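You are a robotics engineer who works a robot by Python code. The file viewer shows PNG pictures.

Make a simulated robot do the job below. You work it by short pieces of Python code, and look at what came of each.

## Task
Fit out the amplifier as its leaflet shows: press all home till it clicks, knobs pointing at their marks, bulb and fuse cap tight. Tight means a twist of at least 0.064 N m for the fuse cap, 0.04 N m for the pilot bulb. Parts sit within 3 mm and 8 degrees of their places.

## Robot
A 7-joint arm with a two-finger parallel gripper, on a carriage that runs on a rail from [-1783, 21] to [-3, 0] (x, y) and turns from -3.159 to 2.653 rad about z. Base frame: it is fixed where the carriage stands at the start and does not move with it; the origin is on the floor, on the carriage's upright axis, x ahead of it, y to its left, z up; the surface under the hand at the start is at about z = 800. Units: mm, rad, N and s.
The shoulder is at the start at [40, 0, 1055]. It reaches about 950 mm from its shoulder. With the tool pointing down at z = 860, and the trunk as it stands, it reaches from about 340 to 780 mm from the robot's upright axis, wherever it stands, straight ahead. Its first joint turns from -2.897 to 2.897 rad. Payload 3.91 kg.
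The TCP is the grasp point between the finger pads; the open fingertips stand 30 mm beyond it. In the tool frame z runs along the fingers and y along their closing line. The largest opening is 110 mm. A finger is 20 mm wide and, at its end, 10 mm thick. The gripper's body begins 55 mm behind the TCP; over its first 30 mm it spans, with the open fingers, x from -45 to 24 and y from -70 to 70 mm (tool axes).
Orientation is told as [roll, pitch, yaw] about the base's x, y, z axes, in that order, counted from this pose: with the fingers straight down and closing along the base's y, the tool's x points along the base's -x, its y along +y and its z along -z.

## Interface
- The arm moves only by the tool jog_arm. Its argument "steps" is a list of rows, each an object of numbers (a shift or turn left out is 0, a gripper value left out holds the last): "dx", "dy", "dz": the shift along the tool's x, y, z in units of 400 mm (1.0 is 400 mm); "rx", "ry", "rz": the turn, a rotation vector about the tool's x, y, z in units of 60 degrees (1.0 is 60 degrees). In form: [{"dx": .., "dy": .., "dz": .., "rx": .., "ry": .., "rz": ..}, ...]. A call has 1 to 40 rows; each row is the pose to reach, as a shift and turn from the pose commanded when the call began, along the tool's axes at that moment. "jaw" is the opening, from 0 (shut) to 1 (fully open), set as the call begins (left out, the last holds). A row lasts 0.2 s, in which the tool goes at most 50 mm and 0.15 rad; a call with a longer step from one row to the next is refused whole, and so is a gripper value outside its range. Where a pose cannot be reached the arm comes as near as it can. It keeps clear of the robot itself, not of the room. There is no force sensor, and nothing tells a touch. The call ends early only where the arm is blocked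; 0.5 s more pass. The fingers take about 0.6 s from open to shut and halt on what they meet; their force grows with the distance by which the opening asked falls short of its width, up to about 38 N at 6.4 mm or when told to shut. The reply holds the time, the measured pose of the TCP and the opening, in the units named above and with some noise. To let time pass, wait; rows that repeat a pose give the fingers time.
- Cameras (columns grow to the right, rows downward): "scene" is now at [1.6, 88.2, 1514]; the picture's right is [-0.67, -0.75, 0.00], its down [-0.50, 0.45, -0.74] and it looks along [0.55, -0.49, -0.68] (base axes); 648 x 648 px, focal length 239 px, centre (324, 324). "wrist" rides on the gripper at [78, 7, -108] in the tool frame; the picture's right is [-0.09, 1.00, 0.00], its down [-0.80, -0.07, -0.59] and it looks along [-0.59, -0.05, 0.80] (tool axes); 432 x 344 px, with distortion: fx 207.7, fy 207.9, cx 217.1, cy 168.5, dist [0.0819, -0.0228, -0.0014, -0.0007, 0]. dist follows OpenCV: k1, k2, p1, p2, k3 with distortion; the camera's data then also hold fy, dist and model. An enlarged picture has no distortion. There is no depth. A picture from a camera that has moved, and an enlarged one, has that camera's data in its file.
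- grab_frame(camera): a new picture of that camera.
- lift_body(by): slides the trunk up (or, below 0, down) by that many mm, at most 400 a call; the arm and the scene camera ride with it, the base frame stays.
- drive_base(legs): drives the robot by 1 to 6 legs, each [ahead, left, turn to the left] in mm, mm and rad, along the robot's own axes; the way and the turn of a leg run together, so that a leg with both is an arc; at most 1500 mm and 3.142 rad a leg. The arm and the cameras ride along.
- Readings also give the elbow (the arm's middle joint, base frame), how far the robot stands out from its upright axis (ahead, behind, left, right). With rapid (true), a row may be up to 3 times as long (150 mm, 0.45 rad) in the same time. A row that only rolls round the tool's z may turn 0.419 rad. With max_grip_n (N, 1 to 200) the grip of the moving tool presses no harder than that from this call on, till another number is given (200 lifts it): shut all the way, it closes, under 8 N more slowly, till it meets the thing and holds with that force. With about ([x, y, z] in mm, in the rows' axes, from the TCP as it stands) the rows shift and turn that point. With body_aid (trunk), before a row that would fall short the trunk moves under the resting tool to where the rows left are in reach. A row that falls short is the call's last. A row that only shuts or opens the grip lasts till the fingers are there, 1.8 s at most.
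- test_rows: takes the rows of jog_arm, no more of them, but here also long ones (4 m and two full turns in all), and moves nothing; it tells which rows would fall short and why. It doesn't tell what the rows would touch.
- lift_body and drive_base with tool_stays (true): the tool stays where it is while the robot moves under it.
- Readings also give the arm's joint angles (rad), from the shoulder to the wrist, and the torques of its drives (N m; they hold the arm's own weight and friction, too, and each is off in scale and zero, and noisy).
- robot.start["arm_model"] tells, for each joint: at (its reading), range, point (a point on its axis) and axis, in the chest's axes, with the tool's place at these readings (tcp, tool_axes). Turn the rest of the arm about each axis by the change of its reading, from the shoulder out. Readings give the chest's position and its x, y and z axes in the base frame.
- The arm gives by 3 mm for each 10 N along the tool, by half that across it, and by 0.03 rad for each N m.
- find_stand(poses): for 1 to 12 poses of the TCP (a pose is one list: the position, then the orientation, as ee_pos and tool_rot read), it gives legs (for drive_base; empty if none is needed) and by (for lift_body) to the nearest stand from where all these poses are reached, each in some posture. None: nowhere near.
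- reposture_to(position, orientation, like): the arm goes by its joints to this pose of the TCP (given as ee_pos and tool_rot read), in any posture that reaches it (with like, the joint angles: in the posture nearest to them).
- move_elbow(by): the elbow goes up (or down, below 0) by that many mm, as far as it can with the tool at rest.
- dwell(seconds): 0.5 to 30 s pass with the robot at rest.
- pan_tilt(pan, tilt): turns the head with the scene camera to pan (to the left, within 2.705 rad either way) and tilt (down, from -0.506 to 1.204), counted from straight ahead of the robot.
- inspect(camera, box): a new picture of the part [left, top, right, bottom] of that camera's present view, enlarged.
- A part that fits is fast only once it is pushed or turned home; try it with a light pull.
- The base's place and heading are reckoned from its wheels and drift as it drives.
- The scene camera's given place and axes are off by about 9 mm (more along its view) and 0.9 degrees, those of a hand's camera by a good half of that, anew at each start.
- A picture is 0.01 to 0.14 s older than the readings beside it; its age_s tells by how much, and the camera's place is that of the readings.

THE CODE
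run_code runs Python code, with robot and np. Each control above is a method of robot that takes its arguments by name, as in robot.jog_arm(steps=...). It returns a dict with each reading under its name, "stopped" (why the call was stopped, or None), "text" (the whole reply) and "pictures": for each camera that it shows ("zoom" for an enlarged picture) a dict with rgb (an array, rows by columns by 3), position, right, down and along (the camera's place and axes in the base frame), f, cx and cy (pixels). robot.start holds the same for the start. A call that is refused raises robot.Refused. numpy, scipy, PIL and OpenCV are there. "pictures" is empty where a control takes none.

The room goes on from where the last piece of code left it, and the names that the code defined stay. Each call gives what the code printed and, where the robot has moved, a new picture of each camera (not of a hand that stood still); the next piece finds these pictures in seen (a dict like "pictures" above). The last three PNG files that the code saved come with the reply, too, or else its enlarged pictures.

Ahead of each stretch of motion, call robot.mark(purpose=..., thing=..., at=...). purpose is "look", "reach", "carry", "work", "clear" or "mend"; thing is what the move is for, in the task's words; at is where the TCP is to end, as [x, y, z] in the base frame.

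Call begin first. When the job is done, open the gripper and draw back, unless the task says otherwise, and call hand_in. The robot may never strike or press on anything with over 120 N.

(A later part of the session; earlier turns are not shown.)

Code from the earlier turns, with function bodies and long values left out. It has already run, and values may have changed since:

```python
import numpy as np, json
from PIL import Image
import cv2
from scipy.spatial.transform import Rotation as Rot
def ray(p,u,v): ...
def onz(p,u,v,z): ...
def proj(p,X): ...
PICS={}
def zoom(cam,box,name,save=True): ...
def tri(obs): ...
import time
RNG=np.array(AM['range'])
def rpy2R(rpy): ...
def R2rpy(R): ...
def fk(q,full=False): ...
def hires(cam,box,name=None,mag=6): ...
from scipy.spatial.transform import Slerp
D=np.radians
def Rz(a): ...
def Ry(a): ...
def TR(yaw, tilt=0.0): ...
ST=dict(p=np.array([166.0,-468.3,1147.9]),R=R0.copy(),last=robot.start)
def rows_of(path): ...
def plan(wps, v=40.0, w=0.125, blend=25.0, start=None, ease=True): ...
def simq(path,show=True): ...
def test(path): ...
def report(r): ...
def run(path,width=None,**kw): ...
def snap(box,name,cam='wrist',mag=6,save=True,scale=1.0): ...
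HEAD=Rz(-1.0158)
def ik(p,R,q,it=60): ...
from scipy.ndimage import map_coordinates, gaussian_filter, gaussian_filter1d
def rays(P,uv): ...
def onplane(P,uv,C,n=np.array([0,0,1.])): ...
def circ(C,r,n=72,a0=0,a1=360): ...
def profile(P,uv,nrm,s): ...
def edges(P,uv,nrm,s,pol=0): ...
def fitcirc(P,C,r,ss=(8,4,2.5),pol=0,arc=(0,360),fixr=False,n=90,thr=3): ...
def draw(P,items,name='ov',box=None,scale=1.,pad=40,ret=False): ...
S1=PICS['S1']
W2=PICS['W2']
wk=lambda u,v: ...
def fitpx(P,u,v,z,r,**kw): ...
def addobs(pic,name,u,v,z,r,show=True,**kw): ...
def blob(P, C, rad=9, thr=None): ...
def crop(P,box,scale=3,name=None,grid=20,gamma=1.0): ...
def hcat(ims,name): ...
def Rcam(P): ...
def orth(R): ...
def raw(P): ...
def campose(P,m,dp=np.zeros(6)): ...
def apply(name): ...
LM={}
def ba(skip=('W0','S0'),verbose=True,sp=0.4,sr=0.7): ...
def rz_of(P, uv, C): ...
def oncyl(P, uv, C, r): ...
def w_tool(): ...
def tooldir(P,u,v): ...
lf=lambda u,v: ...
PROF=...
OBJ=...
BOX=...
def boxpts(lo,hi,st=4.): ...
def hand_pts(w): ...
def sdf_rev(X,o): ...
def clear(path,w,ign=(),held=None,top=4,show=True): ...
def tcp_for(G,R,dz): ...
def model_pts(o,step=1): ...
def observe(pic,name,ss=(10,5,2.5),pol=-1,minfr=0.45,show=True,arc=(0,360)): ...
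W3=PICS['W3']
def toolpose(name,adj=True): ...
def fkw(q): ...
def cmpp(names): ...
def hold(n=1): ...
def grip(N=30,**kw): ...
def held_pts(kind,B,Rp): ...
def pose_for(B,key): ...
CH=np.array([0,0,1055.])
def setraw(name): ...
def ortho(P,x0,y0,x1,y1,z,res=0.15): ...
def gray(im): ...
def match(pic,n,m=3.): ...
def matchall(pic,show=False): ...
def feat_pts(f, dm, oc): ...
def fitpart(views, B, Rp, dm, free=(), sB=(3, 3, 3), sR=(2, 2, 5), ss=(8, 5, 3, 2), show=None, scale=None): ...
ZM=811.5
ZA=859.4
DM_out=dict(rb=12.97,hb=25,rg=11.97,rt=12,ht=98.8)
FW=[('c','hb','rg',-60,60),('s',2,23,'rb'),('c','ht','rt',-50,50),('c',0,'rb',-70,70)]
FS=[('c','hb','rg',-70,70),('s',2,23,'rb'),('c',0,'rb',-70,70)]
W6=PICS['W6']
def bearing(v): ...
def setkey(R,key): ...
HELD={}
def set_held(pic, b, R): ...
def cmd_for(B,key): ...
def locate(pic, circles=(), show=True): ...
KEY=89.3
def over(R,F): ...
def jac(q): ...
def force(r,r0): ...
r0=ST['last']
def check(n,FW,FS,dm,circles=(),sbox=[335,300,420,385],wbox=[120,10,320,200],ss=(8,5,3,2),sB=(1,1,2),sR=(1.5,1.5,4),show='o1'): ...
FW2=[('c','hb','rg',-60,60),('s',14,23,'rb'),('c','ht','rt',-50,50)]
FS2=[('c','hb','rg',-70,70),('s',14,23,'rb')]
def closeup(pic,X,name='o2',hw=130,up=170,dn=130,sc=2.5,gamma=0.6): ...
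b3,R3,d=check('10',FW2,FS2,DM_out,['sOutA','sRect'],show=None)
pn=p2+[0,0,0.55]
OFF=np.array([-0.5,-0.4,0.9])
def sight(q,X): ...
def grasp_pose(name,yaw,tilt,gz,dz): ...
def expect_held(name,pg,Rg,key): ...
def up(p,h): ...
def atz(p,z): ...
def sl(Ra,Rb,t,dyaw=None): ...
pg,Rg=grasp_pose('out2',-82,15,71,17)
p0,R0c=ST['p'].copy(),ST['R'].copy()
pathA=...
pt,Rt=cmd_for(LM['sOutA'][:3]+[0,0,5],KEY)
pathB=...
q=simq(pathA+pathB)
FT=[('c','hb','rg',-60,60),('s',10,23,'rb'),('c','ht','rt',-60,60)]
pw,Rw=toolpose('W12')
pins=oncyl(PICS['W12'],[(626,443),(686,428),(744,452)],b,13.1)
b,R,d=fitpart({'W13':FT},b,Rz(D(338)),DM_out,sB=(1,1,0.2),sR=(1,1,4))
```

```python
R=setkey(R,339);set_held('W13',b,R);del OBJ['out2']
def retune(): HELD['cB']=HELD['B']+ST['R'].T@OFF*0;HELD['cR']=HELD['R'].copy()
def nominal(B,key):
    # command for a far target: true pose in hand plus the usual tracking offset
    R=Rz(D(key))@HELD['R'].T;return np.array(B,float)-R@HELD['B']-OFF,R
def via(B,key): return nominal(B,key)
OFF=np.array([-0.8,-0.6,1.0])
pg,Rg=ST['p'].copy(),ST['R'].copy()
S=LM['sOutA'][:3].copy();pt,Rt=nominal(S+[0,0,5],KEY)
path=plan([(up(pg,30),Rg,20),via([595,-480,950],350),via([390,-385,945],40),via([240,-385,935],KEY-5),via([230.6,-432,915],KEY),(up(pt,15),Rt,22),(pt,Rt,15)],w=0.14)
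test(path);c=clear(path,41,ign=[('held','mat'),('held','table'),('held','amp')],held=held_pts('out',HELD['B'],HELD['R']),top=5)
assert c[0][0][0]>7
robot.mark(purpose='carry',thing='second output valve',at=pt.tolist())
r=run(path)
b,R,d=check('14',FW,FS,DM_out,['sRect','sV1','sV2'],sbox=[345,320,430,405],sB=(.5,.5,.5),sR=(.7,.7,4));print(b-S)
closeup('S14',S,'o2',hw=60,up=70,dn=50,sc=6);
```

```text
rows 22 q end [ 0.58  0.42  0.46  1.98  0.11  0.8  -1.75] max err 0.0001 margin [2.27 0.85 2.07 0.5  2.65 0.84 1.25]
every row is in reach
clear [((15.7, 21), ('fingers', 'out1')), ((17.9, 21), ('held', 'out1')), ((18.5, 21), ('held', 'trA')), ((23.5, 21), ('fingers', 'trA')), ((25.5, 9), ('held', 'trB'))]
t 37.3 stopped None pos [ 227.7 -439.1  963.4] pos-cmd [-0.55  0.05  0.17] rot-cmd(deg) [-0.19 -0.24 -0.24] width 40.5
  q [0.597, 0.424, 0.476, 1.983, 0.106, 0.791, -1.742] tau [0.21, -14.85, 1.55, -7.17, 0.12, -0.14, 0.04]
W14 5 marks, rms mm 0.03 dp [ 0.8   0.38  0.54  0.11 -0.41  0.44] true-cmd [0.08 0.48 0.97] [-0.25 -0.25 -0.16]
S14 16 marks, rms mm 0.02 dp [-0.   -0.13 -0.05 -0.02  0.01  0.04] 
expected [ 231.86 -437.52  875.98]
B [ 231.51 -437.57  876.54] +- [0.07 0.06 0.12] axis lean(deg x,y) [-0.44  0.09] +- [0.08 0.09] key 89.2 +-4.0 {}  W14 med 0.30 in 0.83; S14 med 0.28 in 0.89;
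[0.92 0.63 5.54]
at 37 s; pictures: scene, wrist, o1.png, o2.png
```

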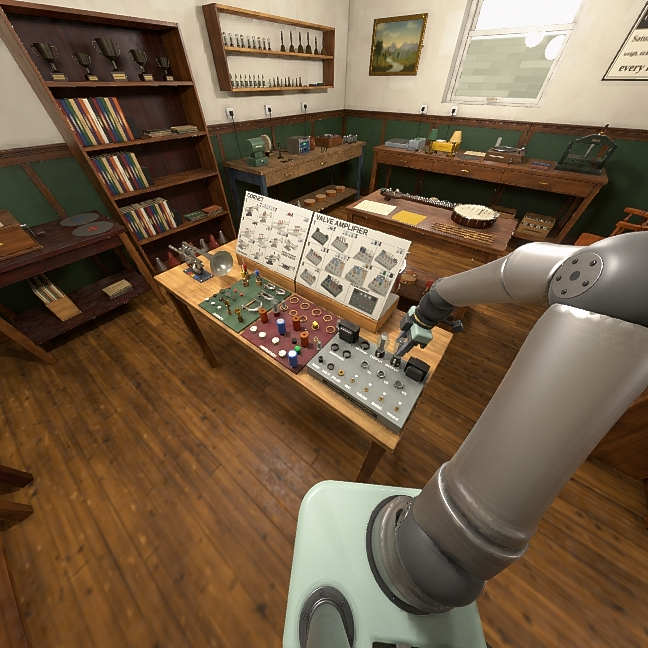

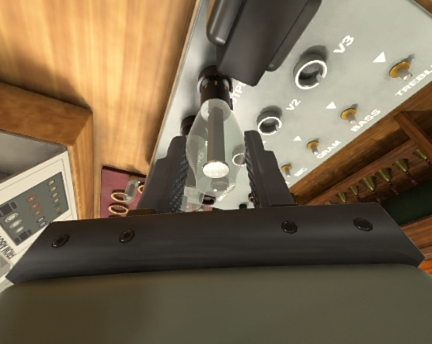

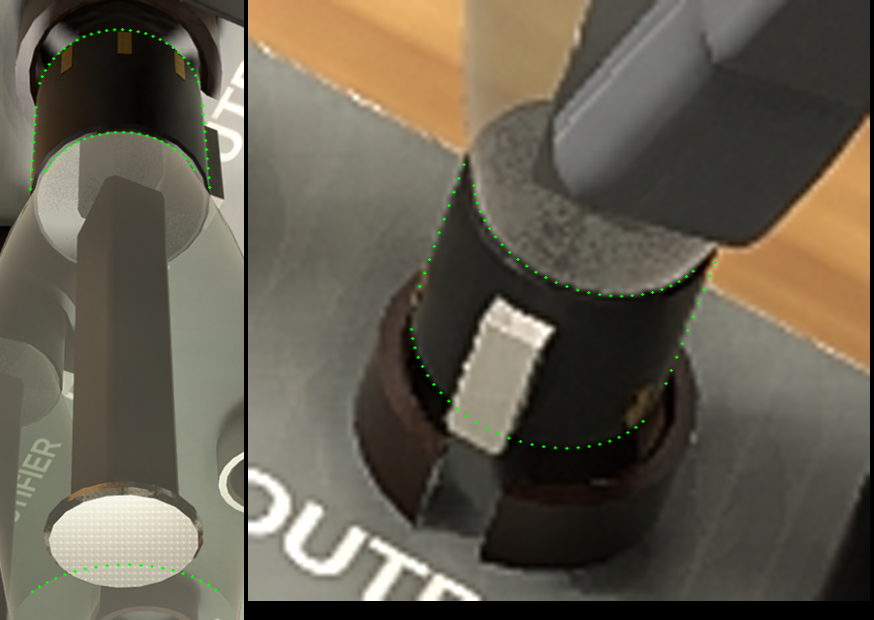

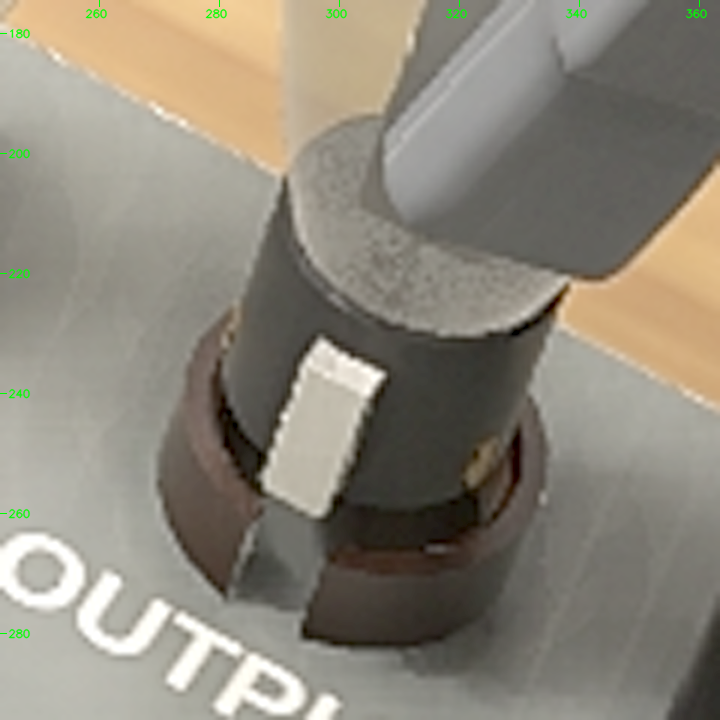

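```python
def keyangle(pic,b,R,kx,kw,z0,z1,rb,span=4.):
    P=PICS[pic];ys=np.arange(-kw-span,kw+span,0.05);zs=np.linspace(z0,z1,25)
    X=np.stack(np.meshgrid([kx],ys,zs,indexing='ij'),-1).reshape(-1,3)@R.T+b;uv=proj(P,X)
    v=map_coordinates(P['rgb'].mean(2),[uv[:,1],uv[:,0]],order=1).reshape(len(ys),-1).mean(1)
    g=gaussian_filter1d(v,3,order=1);lo=ys[g.argmax()];hi=ys[g.argmin()]
    oc=R.T@(P['position']-b);side=(kx-np.sqrt(rb**2-kw**2))*oc[1]/(oc[0]-kx)
    c=(lo+kw) if side>0 else (hi-kw)
    a=bearing(R[:,0])+np.degrees(c/kx);print(pic,'edges %.2f %.2f side %.2f -> key %.1f (by middle %.1f)'%(lo,hi,side,a,bearing(R[:,0])+np.degrees(((lo+hi)/2-side/2)/kx)));return a
keyangle('S14',b,R,16.1,3,3,16,13)
keyangle('S10',b3,R3,16.1,3,3,16,13);keyangle('W10',b3,R3,16.1,3,3,16,13);
Image.fromarray(np.zeros((8,8,3),np.uint8)).save('x.png')
```

```text
S14 edges -3.10 3.20 side 0.62 -> key 88.8 (by middle 88.3)
S10 edges -2.85 3.40 side 1.03 -> key 89.9 (by middle 88.5)
W10 edges -2.95 3.00 side -1.38 -> key 89.4 (by middle 91.9)
at 37 s; pictures: x.png
```

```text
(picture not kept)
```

```python
def insert(S,zrim,zseat,key,F=28,thing='',lead=2.0):
    global r0,pn,Rn
    r0=ST['last']
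    p1,Rn=cmd_for([S[0],S[1],zrim+lead],key);pn,_=cmd_for([S[0],S[1],zseat],key)
    robot.mark(purpose='work',thing=thing,at=pn.tolist())
    path=plan([(p1,Rn,3),(pn+[0,0,2],Rn,5),(pn+over(Rn,F),Rn,4)])
    r=run(path);force(r,r0);return r
def pull(F=6):
    r=run(plan([(pn+over(Rn,-F),Rn,6)]));force(r,r0);return r
R=setkey(R,88.6);set_held('W14',b,R)
r=insert(S,871,860,KEY,28,'second output valve')
b,R,d=check('15',FW2,FS2,DM_out,['sRect','sV1','sV2'],sbox=[345,320,430,405]);print(b-S)
```

```text
t 39.0 stopped None pos [ 229.1 -441.3  947.9] pos-cmd [ 0.17 -1.85  9.32] rot-cmd(deg) [-0.38 -0.03 -0.02] width 40.5
  q [0.579, 0.461, 0.466, 1.983, 0.08, 0.763, -1.737] tau [-0.29, -6.18, 0.99, -1.82, -0.37, -0.84, -0.12]
  force on tool about [-3.1  1.1 22.4] dtau [-0.5   8.67 -0.56  5.35 -0.49 -0.7  -0.16]
W15 5 marks, rms mm 0.05 dp [-0.1   1.02  0.53 -0.12  0.41 -0.3 ] true-cmd [-0.09  0.01  9.41] [-0.37 -0.03  0.02]
S15 16 marks, rms mm 0.02 dp [ 0.04 -0.09 -0.11  0.08  0.05  0.05] 
expected [ 230.98 -438.35  860.31]
B [ 230.6  -438.5   859.98] +- [0.09 0.08 0.14] axis lean(deg x,y) [0.75 0.38] +- [0.1  0.11] key 89.5 +-4.0 {}  W15 med 0.26 in 0.86; S15 med 0.13 in 0.81;
[  0.01  -0.3  -11.02]
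at 39 s; pictures: scene, wrist, o1.png
```

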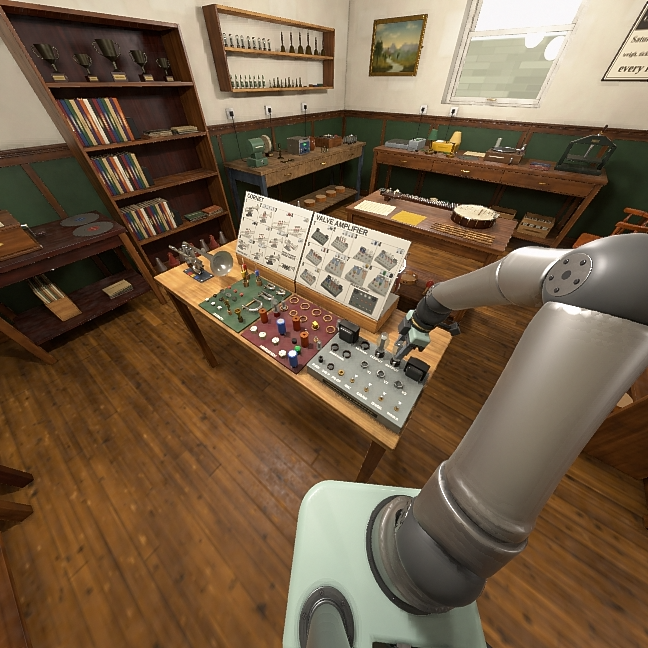

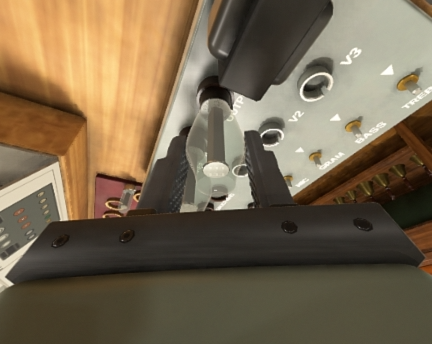

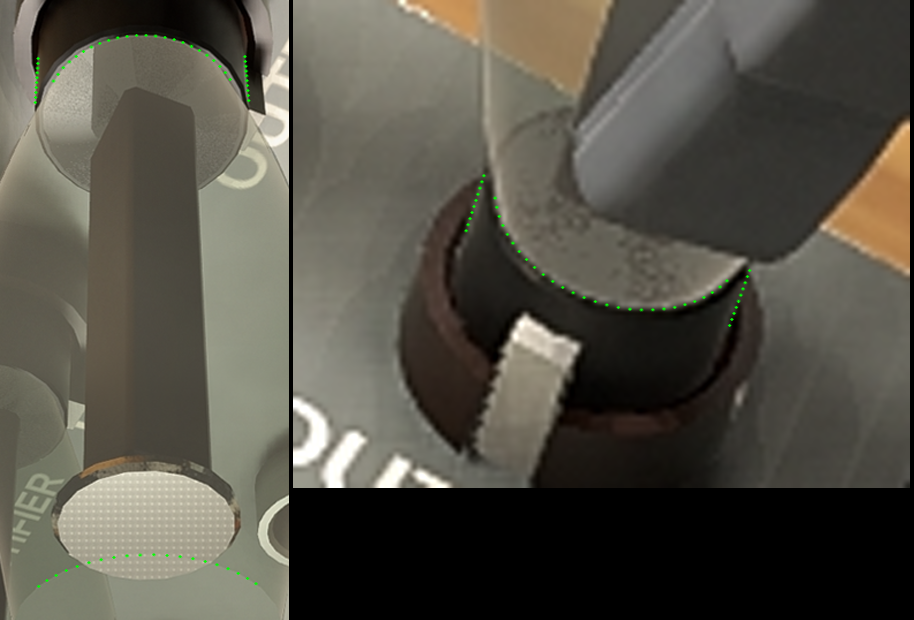

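```python
r=pull(7)
b,R,d=check('16',FW2,FS2,DM_out,['sRect','sV1','sV2'],sbox=[345,320,430,405],show=None);print(b-S)
OBJ['out2']=('out',230.6,-438.2,860.)
DM_rect=dict(rb=12.97,hb=25,rg=11.97,rt=12,ht=83.,rc=15)
FR=[('c','hb','rg',-50,50),('s',2,23,'rb'),('c',0,'rb',-70,30),('c','ht','rt',120,240),('s',36,70,'rc')]
b,R,d=fitpart({'W2':FR,'S1':FR,'W3':FR[:1]+[FR[2]]},[747.7,-399.6,ZM],Rz(D(227)),DM_rect,free=['ht','rt','rc','hb'],sB=(2,2,0.01),sR=(.02,.02,4),show='o1')
print(oncyl(W3,[(1728,73),(1788,72)],b,13.1),oncyl(W2,[(1161,685),(1186,689)],b,13.1))
Xk=onplane(W3,[(1645,186),(1626,228),(1666,185),(1647,228)],b+[0,0,19])-b;print(Xk,bearing(Xk[:2].mean(0)),bearing(Xk[2:].mean(0)))
brect=b.copy();DM_rect=d
```

```text
t 39.9 stopped None pos [ 229.  -441.5  947.9] pos-cmd [ 1.21 -1.43 -0.84] rot-cmd(deg) [-0.4  -0.11  0.03] width 40.5
  q [0.583, 0.457, 0.468, 1.984, 0.082, 0.766, -1.74] tau [-0.31, -17.64, 2.72, -7.17, 0.39, -0.1, -0.08]
  force on tool about [-0.6 -1.5 -5.3] dtau [-0.52 -2.79  1.17  0.    0.27  0.04 -0.12]
W16 5 marks, rms mm 0.03 dp [ 0.12  0.9   0.11  0.23  0.5  -0.66] true-cmd [ 0.86  0.48 -0.51] [-0.33 -0.07  0.02]
S16 16 marks, rms mm 0.02 dp [-0.05  0.08  0.01  0.07  0.    0.1 ] 
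expected [ 230.86 -438.44  860.55]
B [ 230.56 -438.53  860.02] +- [0.09 0.08 0.14] axis lean(deg x,y) [0.79 0.34] +- [0.1  0.11] key 89.5 +-4.0 {}  W16 med 0.34 in 0.88; S16 med 0.17 in 0.81;
[ -0.03  -0.33 -10.98]
B [ 747.61 -399.7   811.5 ] +- [0.07 0.07 0.01] axis lean(deg x,y) [0. 0.] +- [0.02 0.02] key 227.0 +-4.0 {'ht': 83.5, 'rt': 11.49, 'rc': 15.55, 'hb': 24.79}  W2 med 0.23 in 0.89; S1 med 0.28 in 0.91; W3 med 0.18 in 0.93;
[[159.29 818.44]
 [120.69 818.68]] [[160.79 818.34]
 [122.1  819.63]]
[[-12.78 -10.    19.  ]
 [ -8.06 -13.81  19.  ]
 [-10.85  -7.62  19.  ]
 [ -5.91 -11.4   19.  ]] 228.80348058588322 228.6249718505943
at 40 s; pictures: scene, wrist, o1.png
```

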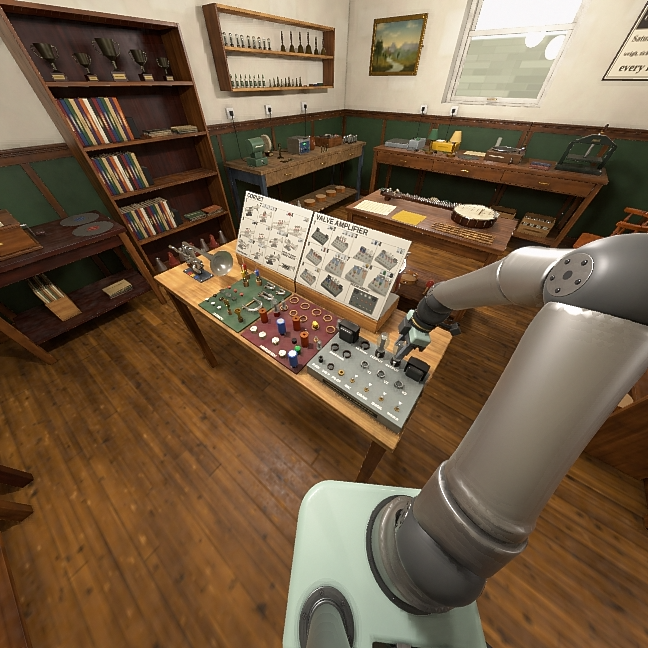

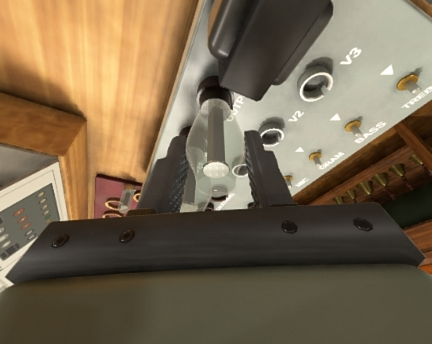

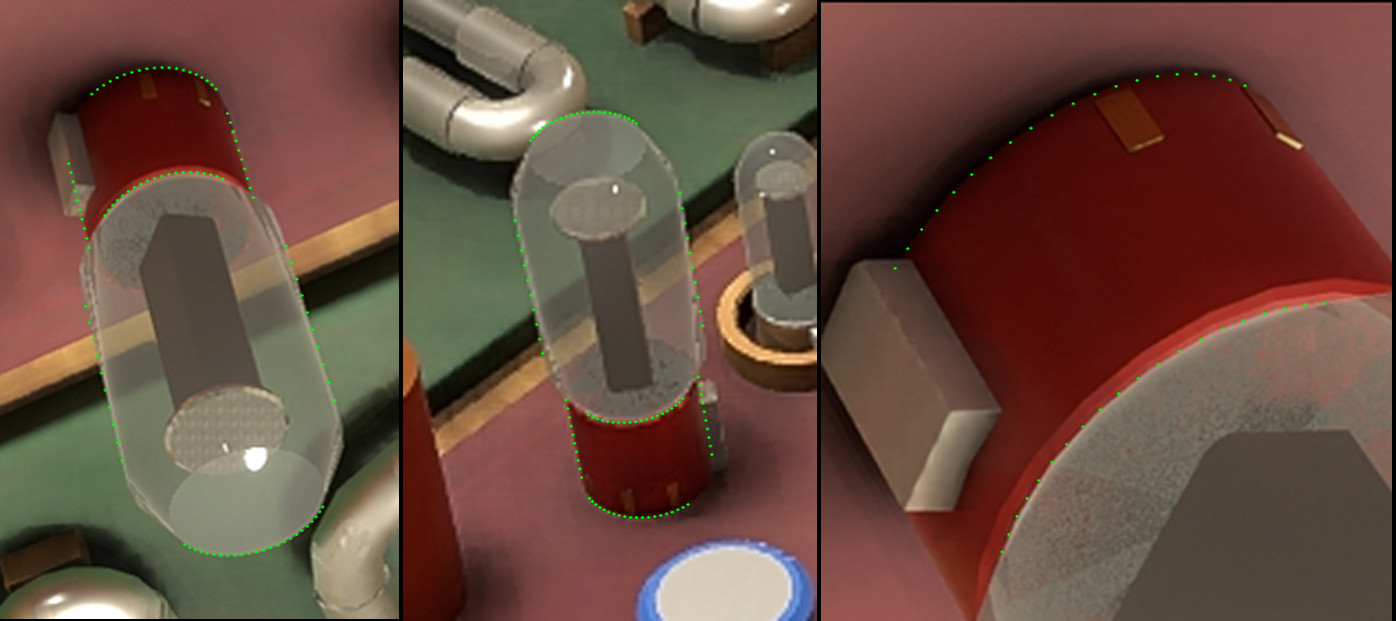

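```python
PROF['rect']=[(0,13),(25,13),(25.1,12),(33,15.8),(74,15.8),(83.5,11.5),(87,5)]
OBJ['rect']=('rect',747.6,-399.7,ZM);OFF=np.array([-0.5,-0.4,1.0])
def options(name,key,S,zseat,opts,gz,dz,wopen,wrel=None,keyT=None):
    kind=OBJ[name][0];q0=np.array(ST['last']['joint angles'])
    for yaw,tilt in opts:
        pg,Rg=grasp_pose(name,yaw,tilt,gz,dz);expect_held(name,pg,Rg,key)
        pt,Rt=nominal([S[0],S[1],zseat],KEY if keyT is None else keyT)
        a=plan([(pg,Rg)],ease=False);turn=((KEY if keyT is None else keyT)-key+180)%360-180
        b_=plan([(atz((pg+pt)/2,1030),Rz(D(turn/2))@Rg),(pt,Rt)],start=(pg,Rg),ease=False)
        q=q0.copy();E=0;M=9
        for i,(p,R) in enumerate(a+b_):
            q,e=ik(p,R,q);E=max(E,e);M=min(M,np.minimum(q-RNG[:,0],RNG[:,1]-q).min())
            if i==len(a)-1: qa=q.copy()
        c1=clear([(pg,Rg),(up(pg,20),Rg)],wopen,ign=[name],top=2,show=False);c2=clear([(pt,Rt),(up(pt,20),Rt)],wrel or wopen,ign=[name],top=2,show=False)
        print((yaw,tilt),'-> yaw %.0f err %.3f margin %.2f j4 %.2f'%(yaw+turn,E,M,qa[3]),'q',q,'sight',min(sight(q,[S[0],S[1],zseat+12]).values()),'| pick',[(v[0],k[0][0],k[1]) for v,k in c1],'| place',[(v[0],k[0][0],k[1]) for v,k in c2])
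options('rect',229,LM['sRect'],860,[(-45,25),(-27,23),(-27,26),(-10,25),(0,27)],64,17,46)
```

```text
(-45, 25) -> yaw -185 err 0.000 margin 0.60 j4 0.65 q [-0.81  0.95 -0.95  1.5   0.4   1.3   2.06] sight -1 | pick [(8.6, 'f', 'can1'), (17.2, 'f', 'sv1')] | place [(20.9, 'f', 'trB'), (27.1, 'f', 'out1')]
(-27, 23) -> yaw -167 err 0.000 margin 0.59 j4 0.63 q [-0.84  0.86 -0.88  1.61  0.29  1.11  1.85] sight -10 | pick [(6.7, 'f', 'can1'), (10.8, 'f', 'sv1')] | place [(18.5, 'f', 'trB'), (23.1, 'f', 'out1')]
(-27, 26) -> yaw -167 err 0.000 margin 0.60 j4 0.75 q [-0.89  0.92 -0.96  1.59  0.32  1.15  1.82] sight 8 | pick [(6.7, 'f', 'can1'), (11.1, 'f', 'sv1')] | place [(17.4, 'f', 'trB'), (22.7, 'f', 'out1')]
(-10, 25) -> yaw -150 err 0.000 margin 0.61 j4 0.66 q [-0.9   0.82 -0.89  1.7   0.22  0.96  1.64] sight -4 | pick [(7.5, 'f', 'can1'), (9.6, 'f', 'sv1')] | place [(10.2, 'f', 'trB'), (15.4, 'f', 'out1')]
(0, 27) -> yaw -140 err 0.000 margin 0.61 j4 0.65 q [-0.96  0.81 -0.91  1.76  0.19  0.86  1.51] sight 3 | pick [(5.7, 'f', 'can1'), (8.7, 'f', 'sv1')] | place [(6.0, 'f', 'trB'), (9.6, 'f', 'out1')]
at 40 s; pictures: none, as the robot has not moved
```

```python
pg,Rg=grasp_pose('rect',-27,24,66,17);p0,R0c=ST['p'].copy(),ST['R'].copy()
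pathA=hold(1)+plan([(up(p0,62),R0c,22),(atz(p0+[50,15,0],1025),R0c),(atz(pg+[-45,22,0],965),Rg),(pg+[-6,3,38],Rg),(pg,Rg,18)])
test(pathA);c=clear(pathA,49,top=5)
robot.mark(purpose='reach',thing='rectifier valve',at=pg.tolist())
assert c[0][0][0]>2.5
r=run(pathA,width=49)
snap([70,10,340,215],'W17',save=False);locate('W17',['ringS1','ringD','ringE','ringO1'])
FRW=[('c','hb','rg',-50,50),('s',2,23,'rb',(-1,)),('c',0,'rb',-70,40),('c','ht','rt',-60,60)]
b,R,d=fitpart({'W17':FRW},OBJ['rect'][1:4],Rz(D(229)),DM_rect,sB=(1,1,0.05),sR=(.1,.1,4),show='o1')
pw,Rw=toolpose('W17');print('grasp point in tool',Rw.T@(b+[0,0,66]-pw))
```

```text
rows 22 q end [-0.54  1.21  0.05  0.67 -0.06  0.84  0.03] max err 0.0001 margin [2.26 0.85 2.06 0.58 2.75 1.08 1.26]
every row is in reach
clear [((3.7, 1.5), ('fingers', 'out2')), ((5.3, 21), ('fingers', 'can1')), ((8.1, 19), ('fingers', 'rect')), ((11.5, 21), ('fingers', 'sv1')), ((14.6, 0), ('fingers', 'trA'))]
t 45.0 stopped None pos [ 743.2 -396.2  893.3] pos-cmd [ 1.26 -0.04  1.27] rot-cmd(deg) [-0.02  0.07  0.22] width 49.3
  q [-0.536, 1.215, 0.047, 0.656, -0.058, 0.852, 0.024] tau [-0.02, -27.63, 0.14, -8.75, -0.05, -0.5, -0.04]
W17 3 marks, rms mm 0.03 dp [-0.56 -0.1  -0.15  0.48  0.61 -0.06] true-cmd [ 0.07 -0.79  1.38] [-0.05  0.08  0.19]
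B [ 747.53 -399.71  811.5 ] +- [0.07 0.06 0.05] axis lean(deg x,y) [-0.01 -0.  ] +- [0.08 0.08] key 229.0 +-4.0 {}  W17 med 0.20 in 0.76;
grasp point in tool [ 0.82  0.04 17.05]
at 45 s; pictures: scene, wrist, o1.png
```

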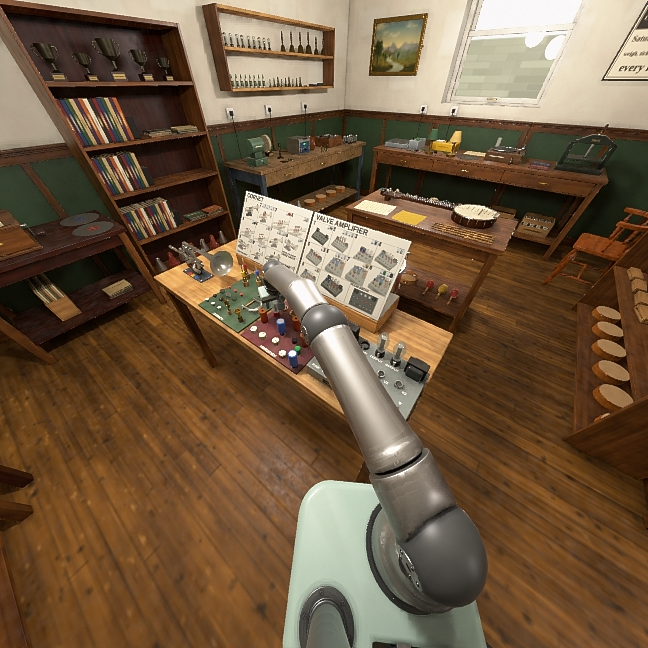

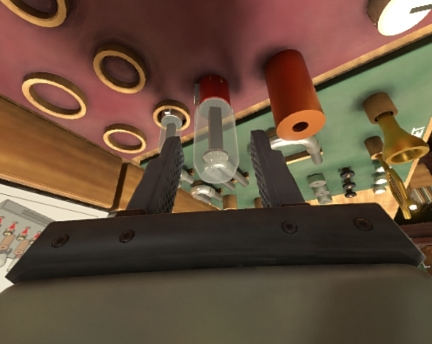

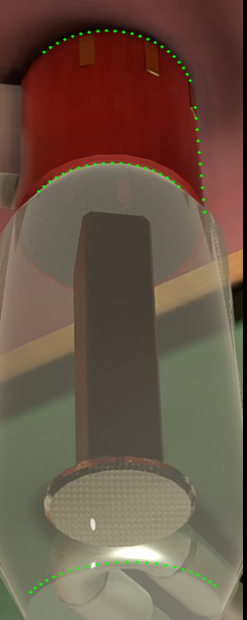

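```python
r=grip(30)
snap([70,10,340,215],'W18',save=False);locate('W18',['ringS1','ringD','ringE','ringO1'])
b,R,d=fitpart({'W18':FRW},b,Rz(D(229)),DM_rect,sB=(1,1,0.1),sR=(1,1,4))
def cylband(pic,b,R,r_,z0,z1,a0,a1,chan=lambda v:v[:,1]):
    # bearings of bright stripes on the part's side
    P=PICS[pic];a=np.arange(a0,a1,0.2);zs=np.linspace(z0,z1,12);A,Z=np.meshgrid(D(a),zs,indexing='ij')
    Rr=Rot.from_rotvec(np.cross([0,0,1.],R[:,2])).as_matrix()
    uv=proj(P,np.stack([r_*np.cos(A),r_*np.sin(A),Z],-1).reshape(-1,3)@Rr.T+b)
    v=chan(np.stack([map_coordinates(P['rgb'][...,c],[uv[:,1],uv[:,0]],order=1,output=float) for c in range(3)],1)).reshape(len(a),-1).mean(1)
    g=gaussian_filter1d(v,2,order=1);return a[g.argmax()],a[g.argmin()],(a[g.argmax()]+a[g.argmin()])/2
print(cylband('W18',b,R,13.1,2,5,145,175),cylband('W18',b,R,13.1,2,5,105,135))
closeup('W18',b+[0,0,10],'o1',hw=170,up=130,dn=150,sc=2.4);
```

```text
t 46.0 stopped None pos [ 743.2 -396.2  893. ] pos-cmd [ 1.26 -0.04  0.97] rot-cmd(deg) [-0.02  0.07  0.22] width 28.9
  q [-0.536, 1.216, 0.047, 0.656, -0.058, 0.853, 0.024] tau [0.3, -28.61, 0.29, -8.72, -0.05, -0.61, -0.05]
W18 3 marks, rms mm 0.02 dp [-0.33 -0.17  0.35  0.16  0.24 -0.17] true-cmd [ 0.22 -0.82  1.38] [-0.05  0.1   0.18]
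B [ 747.31 -399.77  811.51] +- [0.11 0.09 0.1 ] axis lean(deg x,y) [0.59 0.21] +- [0.15 0.11] key 229.0 +-4.0 {}  W18 med 0.49 in 0.80;
(np.float64(154.39999999999947), np.float64(163.19999999999897), np.float64(158.79999999999922)) (np.float64(114.20000000000013), np.float64(123.00000000000026), np.float64(118.6000000000002))
at 46 s; pictures: scene, wrist, o1.png
```

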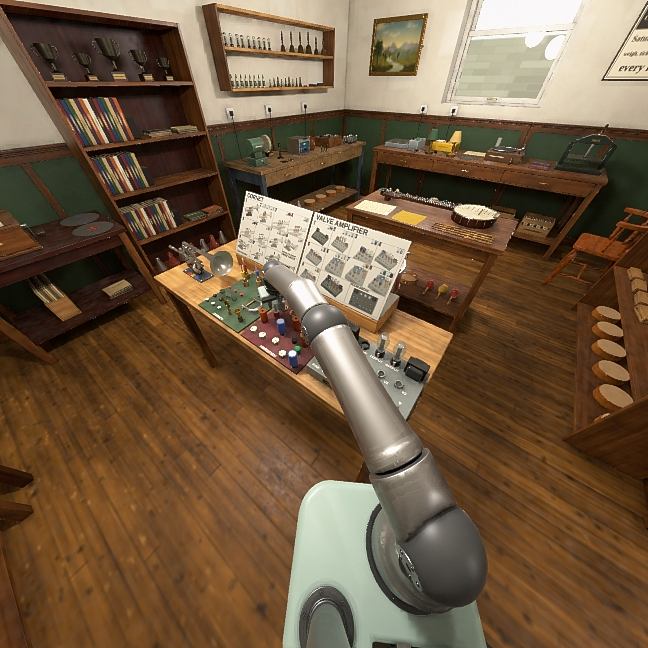

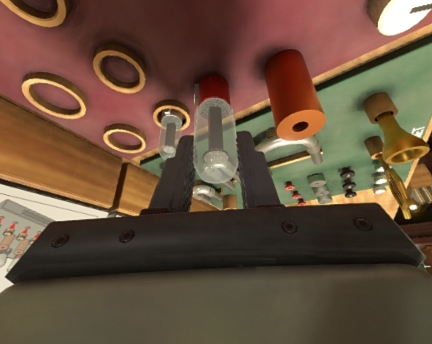

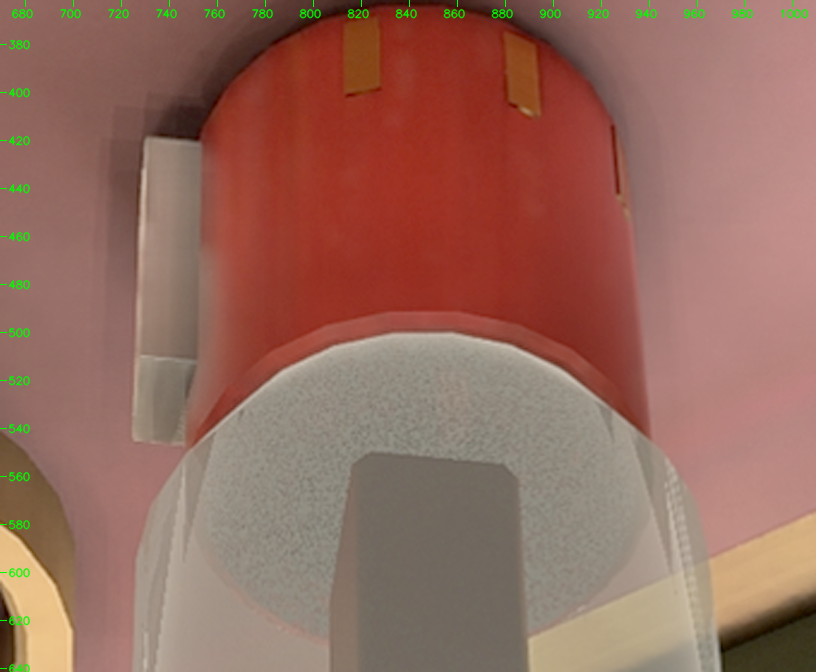

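```python
b,R,d=fitpart({'W18':FRW},b,Rz(D(228.7)),DM_rect,sB=(1,1,0.1),sR=(.15,.15,4))
set_held('W18',b,setkey(R,228.7));del OBJ['rect']
pg,Rg=ST['p'].copy(),ST['R'].copy()
S=LM['sRect'][:3].copy();pt,Rt=nominal(S+[0,0,5],KEY)
path=plan([(up(pg,25),Rg,20),via([725,-392,905],222),via([470,-400,950],135),via([355,-430,945],KEY+5),via([346.4,-439,915],KEY),(up(pt,12),Rt,22),(pt,Rt,15)],w=0.14)
test(path);c=clear(path,30,ign=[('held','mat'),('held','table'),('held','amp')],held=held_pts('rect',HELD['B'],HELD['R']),top=5)
assert c[0][0][0]>7
robot.mark(purpose='carry',thing='rectifier valve',at=pt.tolist())
r=run(path)
FRW2=[('c','hb','rg',-50,50),('s',2,23,'rb',(-1,)),('c',0,'rb',-70,40)]
b,R,d=check('19',FRW2,None,DM_rect,['sV1','sV2'],wbox=[60,0,330,200],sB=(.25,.25,.25),sR=(.3,.3,4));print(b-S)
draw(PICS['W19'],[circ(S,LM['sRect'][3])],'o2',pad=200,scale=1.5)
snap([335,320,400,385],'S19',cam='scene',scale=1.5);
```

```text
B [ 747.54 -399.7   811.5 ] +- [0.1  0.07 0.1 ] axis lean(deg x,y) [-0.01  0.01] +- [0.12 0.12] key 228.7 +-4.0 {}  W18 med 0.34 in 0.71;
rows 24 q end [-0.77  0.77 -0.75  1.6   0.13  1.13  1.95] max err 0.0001 margin [1.97 0.85 1.8  0.63 2.73 0.8  1.05]
every row is in reach
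clear [((15.0, 0), ('fingers', 'can1')), ((15.3, 19.5), ('held', 'trB')), ((20.3, 0), ('fingers', 'sv1')), ((20.9, 23), ('fingers', 'out1')), ((22.1, 21), ('held', 'out1'))]
t 51.1 stopped None pos [ 351.5 -438.4  957.7] pos-cmd [-1.26 -0.65  0.79] rot-cmd(deg) [-0.    0.09 -0.1 ] width 28.9
  q [-0.759, 0.766, -0.737, 1.593, 0.12, 1.127, 1.957] tau [-0.27, -20.31, -4.66, -6.51, -0.45, 0.08, -0.04]
W19 9 marks, rms mm 0.04 dp [-1.06  0.51  1.18  0.37 -0.06 -0.22] true-cmd [-1.75 -0.7   2.67] [-0.08  0.09 -0.1 ]
expected [ 345.05 -439.99  877.68]
B [ 345.11 -440.06  877.65] +- [0.18 0.11 0.2 ] axis lean(deg x,y) [0.11 0.12] +- [0.23 0.26] key 89.2 +-4.0 {}  W19 med 0.26 in 0.54;
[-1.32 -0.47  6.65]
at 51 s; pictures: scene, wrist, o1.png, o2.png, S19.png
```

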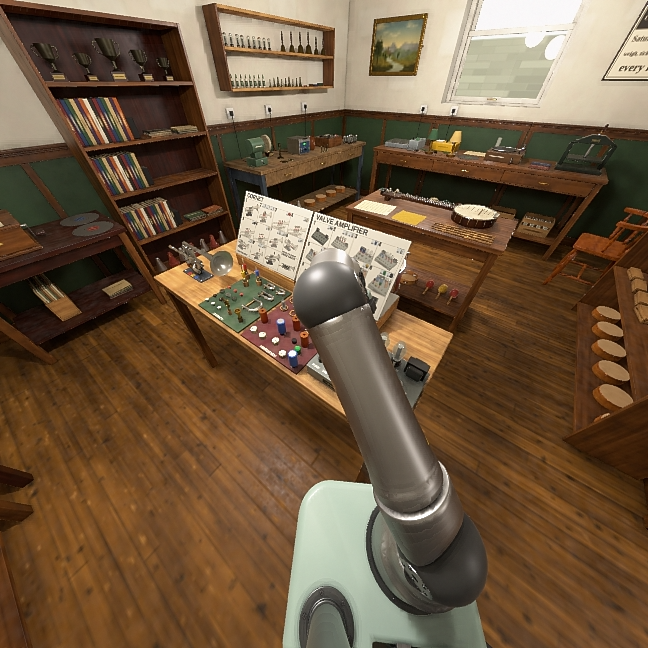

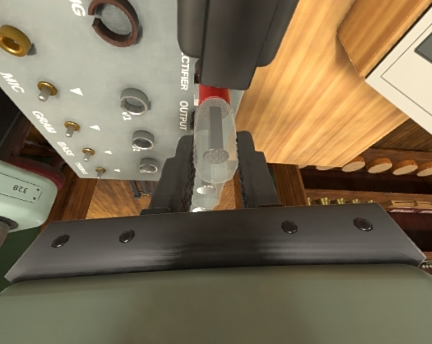

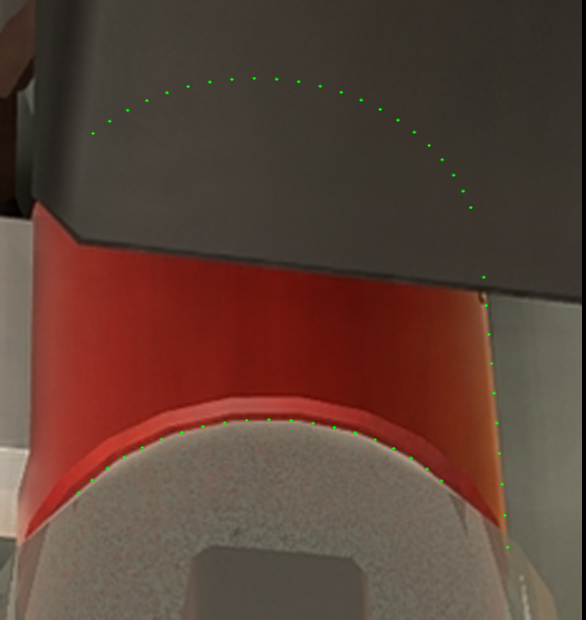

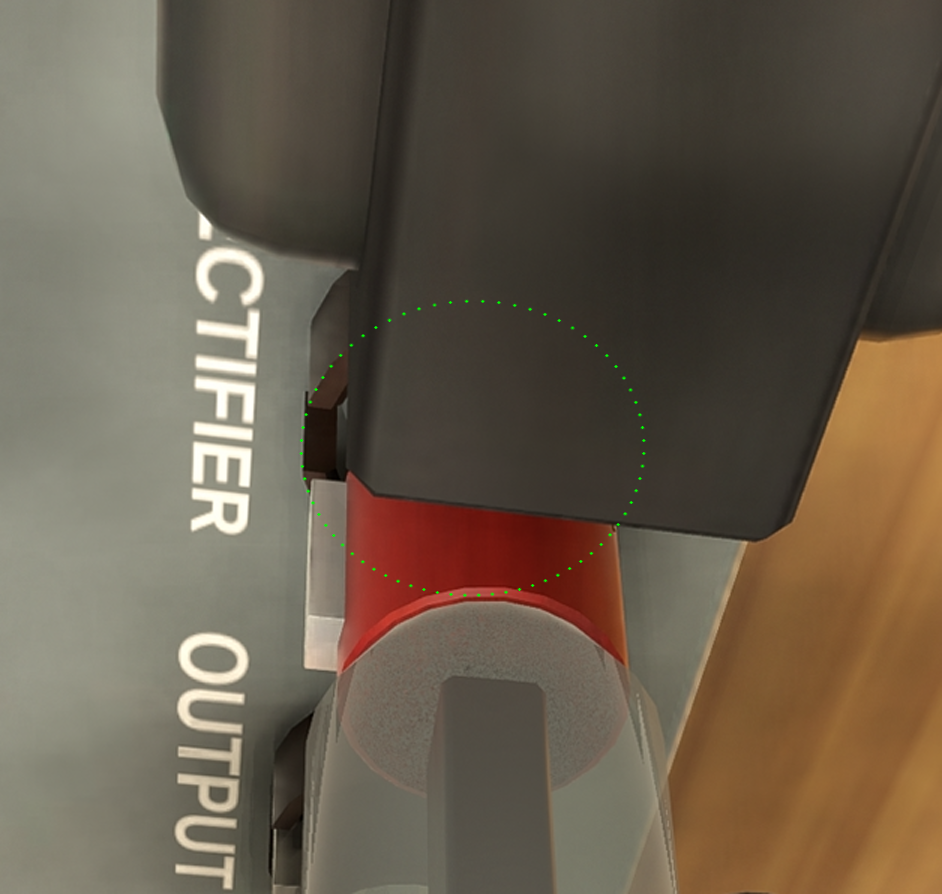

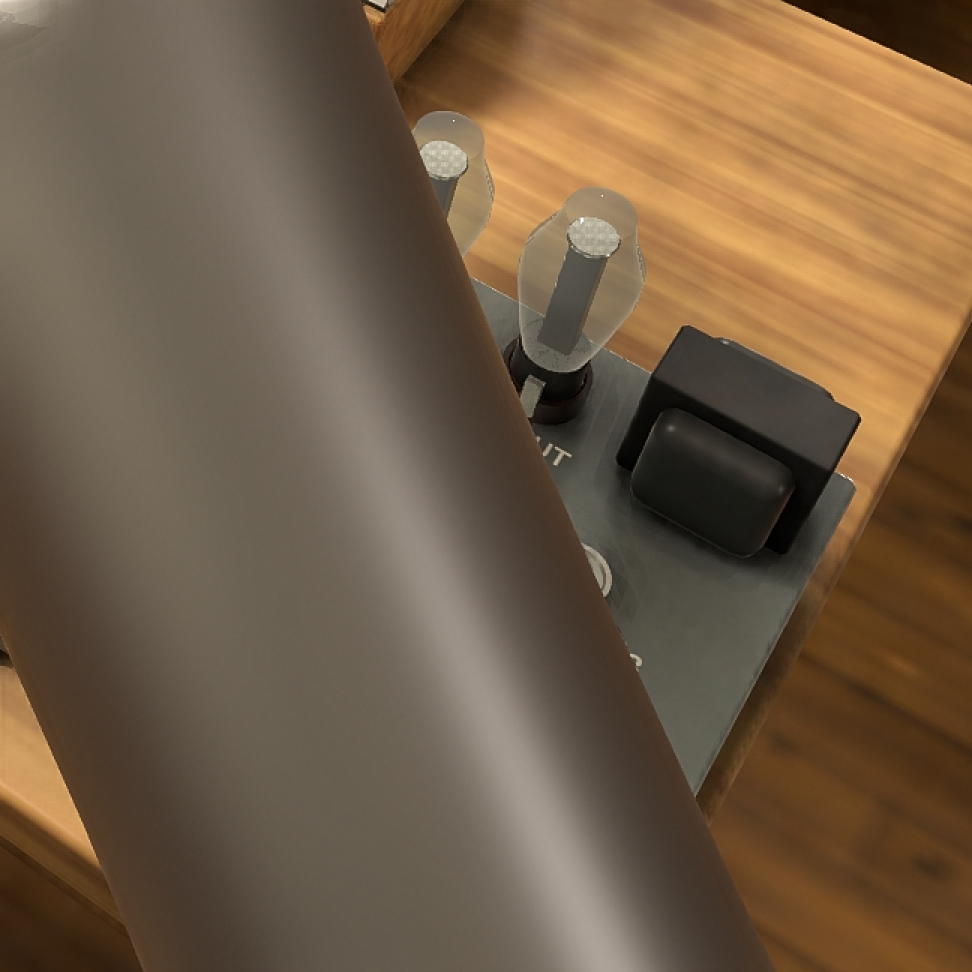

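```python
set_held('W19',b,R)
r=insert(S,871,860,KEY,28,'rectifier valve')
FRW3=[('c','hb','rg',-50,50),('s',36,70,'rc')]
b,R,d=check('20',FRW3[:1],None,DM_rect,['sV1','sV2'],wbox=[60,0,330,200],sB=(.3,.3,.5),sR=(.3,.3,4),show=None);print(b-S)
draw(PICS['W20'],[circ(S,LM['sRect'][3])],'o2',pad=150,scale=1.5)
```

```text
t 53.1 stopped None pos [ 353.8 -437.3  941. ] pos-cmd [1.38 0.49 9.44] rot-cmd(deg) [-0.27 -0.07 -0.22] width 28.9
  q [-0.752, 0.789, -0.724, 1.604, 0.134, 1.093, 1.958] tau [-0.02, -10.36, -0.36, -1.44, 1.27, -0.74, 0.05]
  force on tool about [-0.1  0.8 23.1] dtau [ 0.25  9.95  4.3   5.07  1.72 -0.82  0.09]
W20 8 marks, rms mm 0.05 dp [-1.41  0.92  0.42  0.13 -0.97  0.7 ] true-cmd [-0.68  0.31 10.29] [-0.27 -0.11 -0.11]
expected [ 346.27 -439.21  859.89]
B [ 346.26 -439.24  859.93] +- [0.28 0.26 0.39] axis lean(deg x,y) [-0.2   0.18] +- [0.29 0.29] key 89.3 +-4.0 {}  W20 med 0.74 in 0.15;
[ -0.16   0.34 -11.07]
at 53 s; pictures: scene, wrist, o2.png
```

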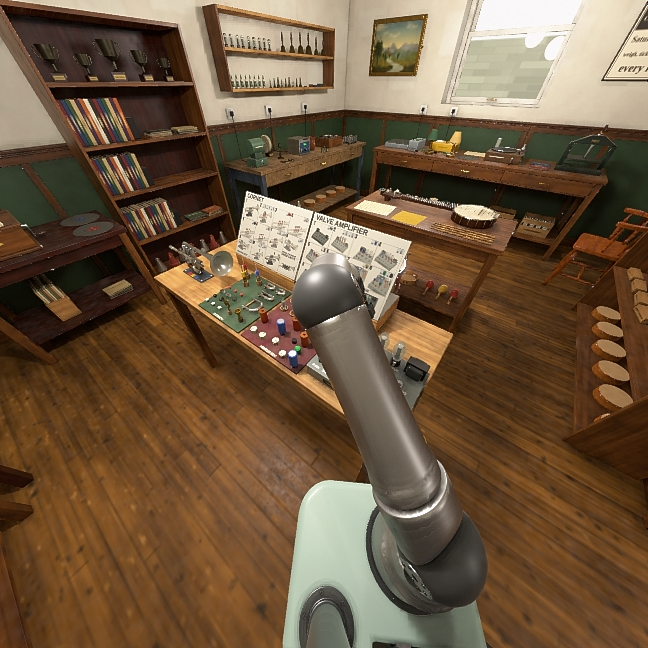

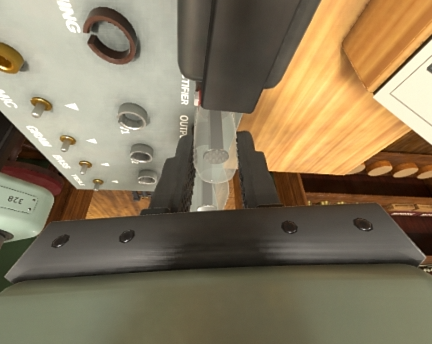

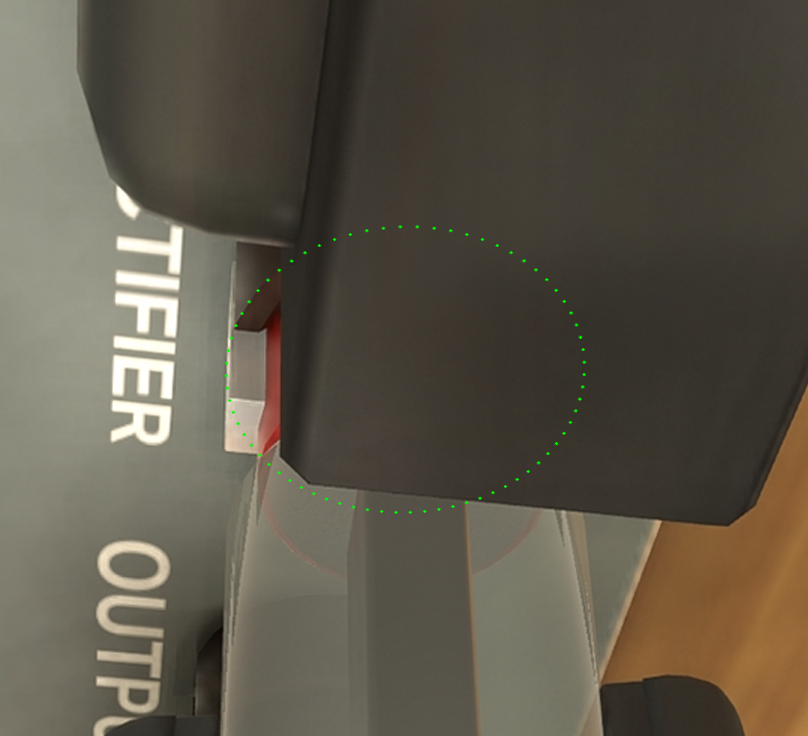

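```python
def slip(a,b_,Xp,h=22):
    # shift of a patch of the held part between two wrist pictures (mm across the view)
    A,B=PICS[a],PICS[b_];pw,Rw=toolpose(a);X=pw+Rw@(HELD['B']+HELD['R']@np.array(Xp,float));u=proj(A,X)[0];ub=u-[A['cx'],A['cy']]+[B['cx'],B['cy']]
    T=cv2.getRectSubPix(gray(A['rgb']),(2*h+1,2*h+1),tuple(map(float,u)));I=cv2.getRectSubPix(gray(B['rgb']),(2*h+61,2*h+61),tuple(map(float,ub)))
    _,mx,_,(i,j)=cv2.minMaxLoc(cv2.matchTemplate(I,T,cv2.TM_CCOEFF_NORMED));s=np.linalg.norm(X-A['position'])/A['f']
    print('slip',a,b_,np.array([i-30,j-30])*s,'ncc %.2f'%mx)
slip('W19','W20',[15,0,19])
r=pull(7)
snap([60,0,330,200],'W21',save=False);locate('W21',['sV1','sV2']);pw,Rw=toolpose('W21');print('base',pw+Rw@HELD['B']);slip('W19','W21',[15,0,19])
OBJ['rect']=('rect',346.4,-439.6,860.)
SKIP=['W0','S0','W8','W9','W11','S6','S7','S8','S9','S10','S11','S14','S15','S16','W5','W13','W16','W18','W21']
t=time.time();ba(skip=SKIP,verbose=False,sp=0.45,sr=0.8);print(time.time()-t)
for n in ['sOutA','sOutB','sRect','sCapA','sCapB','sV1','sV2','sV3','pt1','pt4','ringO1','ringO2','ringS1','can2','cap1','knob1']: print(n,LM[n])
Image.fromarray(np.zeros((8,8,3),np.uint8)).save('x.png')
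```

```text
slip W19 W20 [0. 0.] ncc 0.99
t 54.1 stopped None pos [ 354.2 -437.7  941. ] pos-cmd [-0.1  -0.36 -0.21] rot-cmd(deg) [-0.08  0.27 -0.05] width 28.9
  q [-0.752, 0.791, -0.723, 1.6, 0.133, 1.101, 1.958] tau [-0.9, -20.8, -3.92, -7.16, 0.03, -0.47, 0.01]
  force on tool about [-2.8  0.8  0.8] dtau [-0.63 -0.49  0.74 -0.65  0.48 -0.55  0.05]
W21 8 marks, rms mm 0.04 dp [-1.13  0.26  0.44 -0.04 -0.58 -0.74] true-cmd [-2.04 -0.44  0.74] [-0.03  0.19 -0.12]
base [ 346.37 -439.16  860.02]
slip W19 W21 [0. 0.] ncc 0.99
cost 41.90575923611533 n 710 303
wrist [ 1.44 -0.83  2.54  4.26 -3.65 -1.03] +- [0.18 0.44 0.39 0.63 0.84 0.68]
scene [ -7.73  -1.08 -13.68   0.69  -1.15  -6.58] +- [1.11 0.96 0.87 1.15 1.32 1.1 ]
finger [ 9.74  0.93 29.92] cam in tool [  77.43    8.25 -105.86]
S1 [ 0.01  0.07  0.06 -0.02  0.02  0.04] rms px 0.05 50
W1 [-0.3  -0.16 -0.29 -0.27  0.48 -0.36] rms px 0.05 28
W10 [-0.03  0.89  0.19  0.36 -0.06 -0.61] rms px 0.08 6
W12 [ 0.2  -0.33  0.13 -0.12 -0.05  0.16] rms px 0.07 3
W14 [ 0.59 -0.35  0.04 -0.09 -0.43  0.35] rms px 0.13 5
W15 [-0.32  0.3  -0.03 -0.36  0.36 -0.5 ] rms px 0.15 5
W17 [-0.49 -0.1  -0.13  0.44  0.53 -0.26] rms px 0.09 3
W19 [-0.03 -0.22  0.42  0.18  0.24 -0.37] rms px 0.06 9
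W2 [ 0.49 -0.05  0.82 -0.62 -2.   -0.09] rms px 0.10 15
W20 [-0.36  0.2  -0.4  -0.05 -0.66  0.56] rms px 0.07 8
W3 [-0.01  0.17 -0.95  0.48  0.57 -0.24] rms px 0.14 3
W4 [-0.15  0.2   0.28 -0.23 -0.21  0.36] rms px 0.13 3
W6 [ 0.61 -0.55 -0.42 -0.19 -0.45  0.14] rms px 0.09 8
W7 [-0.2  -0.06  0.28 -0.04  0.56  0.94] rms px 0.14 5
3.9544754028320312
sOutA [ 230.82 -438.8   869.65   16.48]
sOutB [ 288.89 -439.59  869.65   16.48]
sRect [ 346.93 -440.35  869.65   16.47]
sCapA [ 377.85 -369.66  867.54   14.46]
sCapB [ 427.86 -370.27  867.54   14.48]
sV1 [ 307.84 -368.78  868.7    12.51]
sV2 [ 247.79 -367.97  868.72   12.52]
sV3 [ 187.75 -367.21  868.71   12.54]
pt1 [ 308.51 -317.86  858.01    1.  ]
pt4 [ 158.29 -315.64  858.02    1.  ]
ringO1 [ 685.46 -513.    818.31   20.44]
ringO2 [ 620.5  -512.2   818.31   20.43]
ringS1 [ 751.18 -448.86  818.32   16.99]
can2 [ 627.21 -392.44  869.29   14.8 ]
cap1 [ 654.9  -337.82  882.59   12.01]
knob1 [ 753.46 -279.04  827.89   13.03]
at 54 s; pictures: scene, wrist, x.png
```

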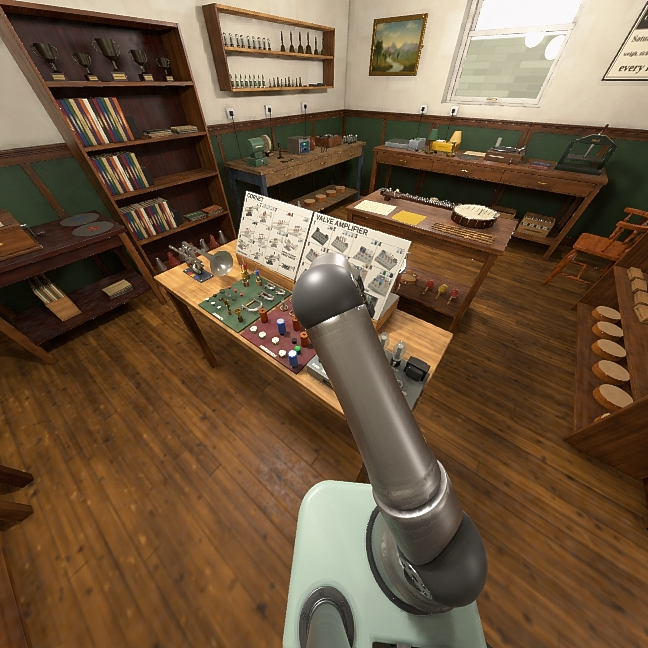

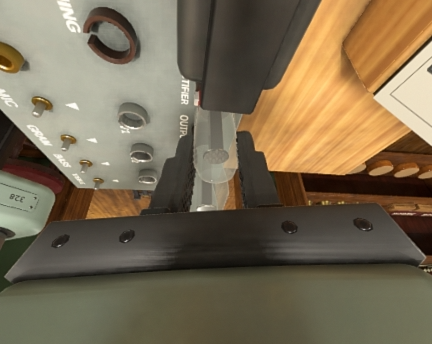

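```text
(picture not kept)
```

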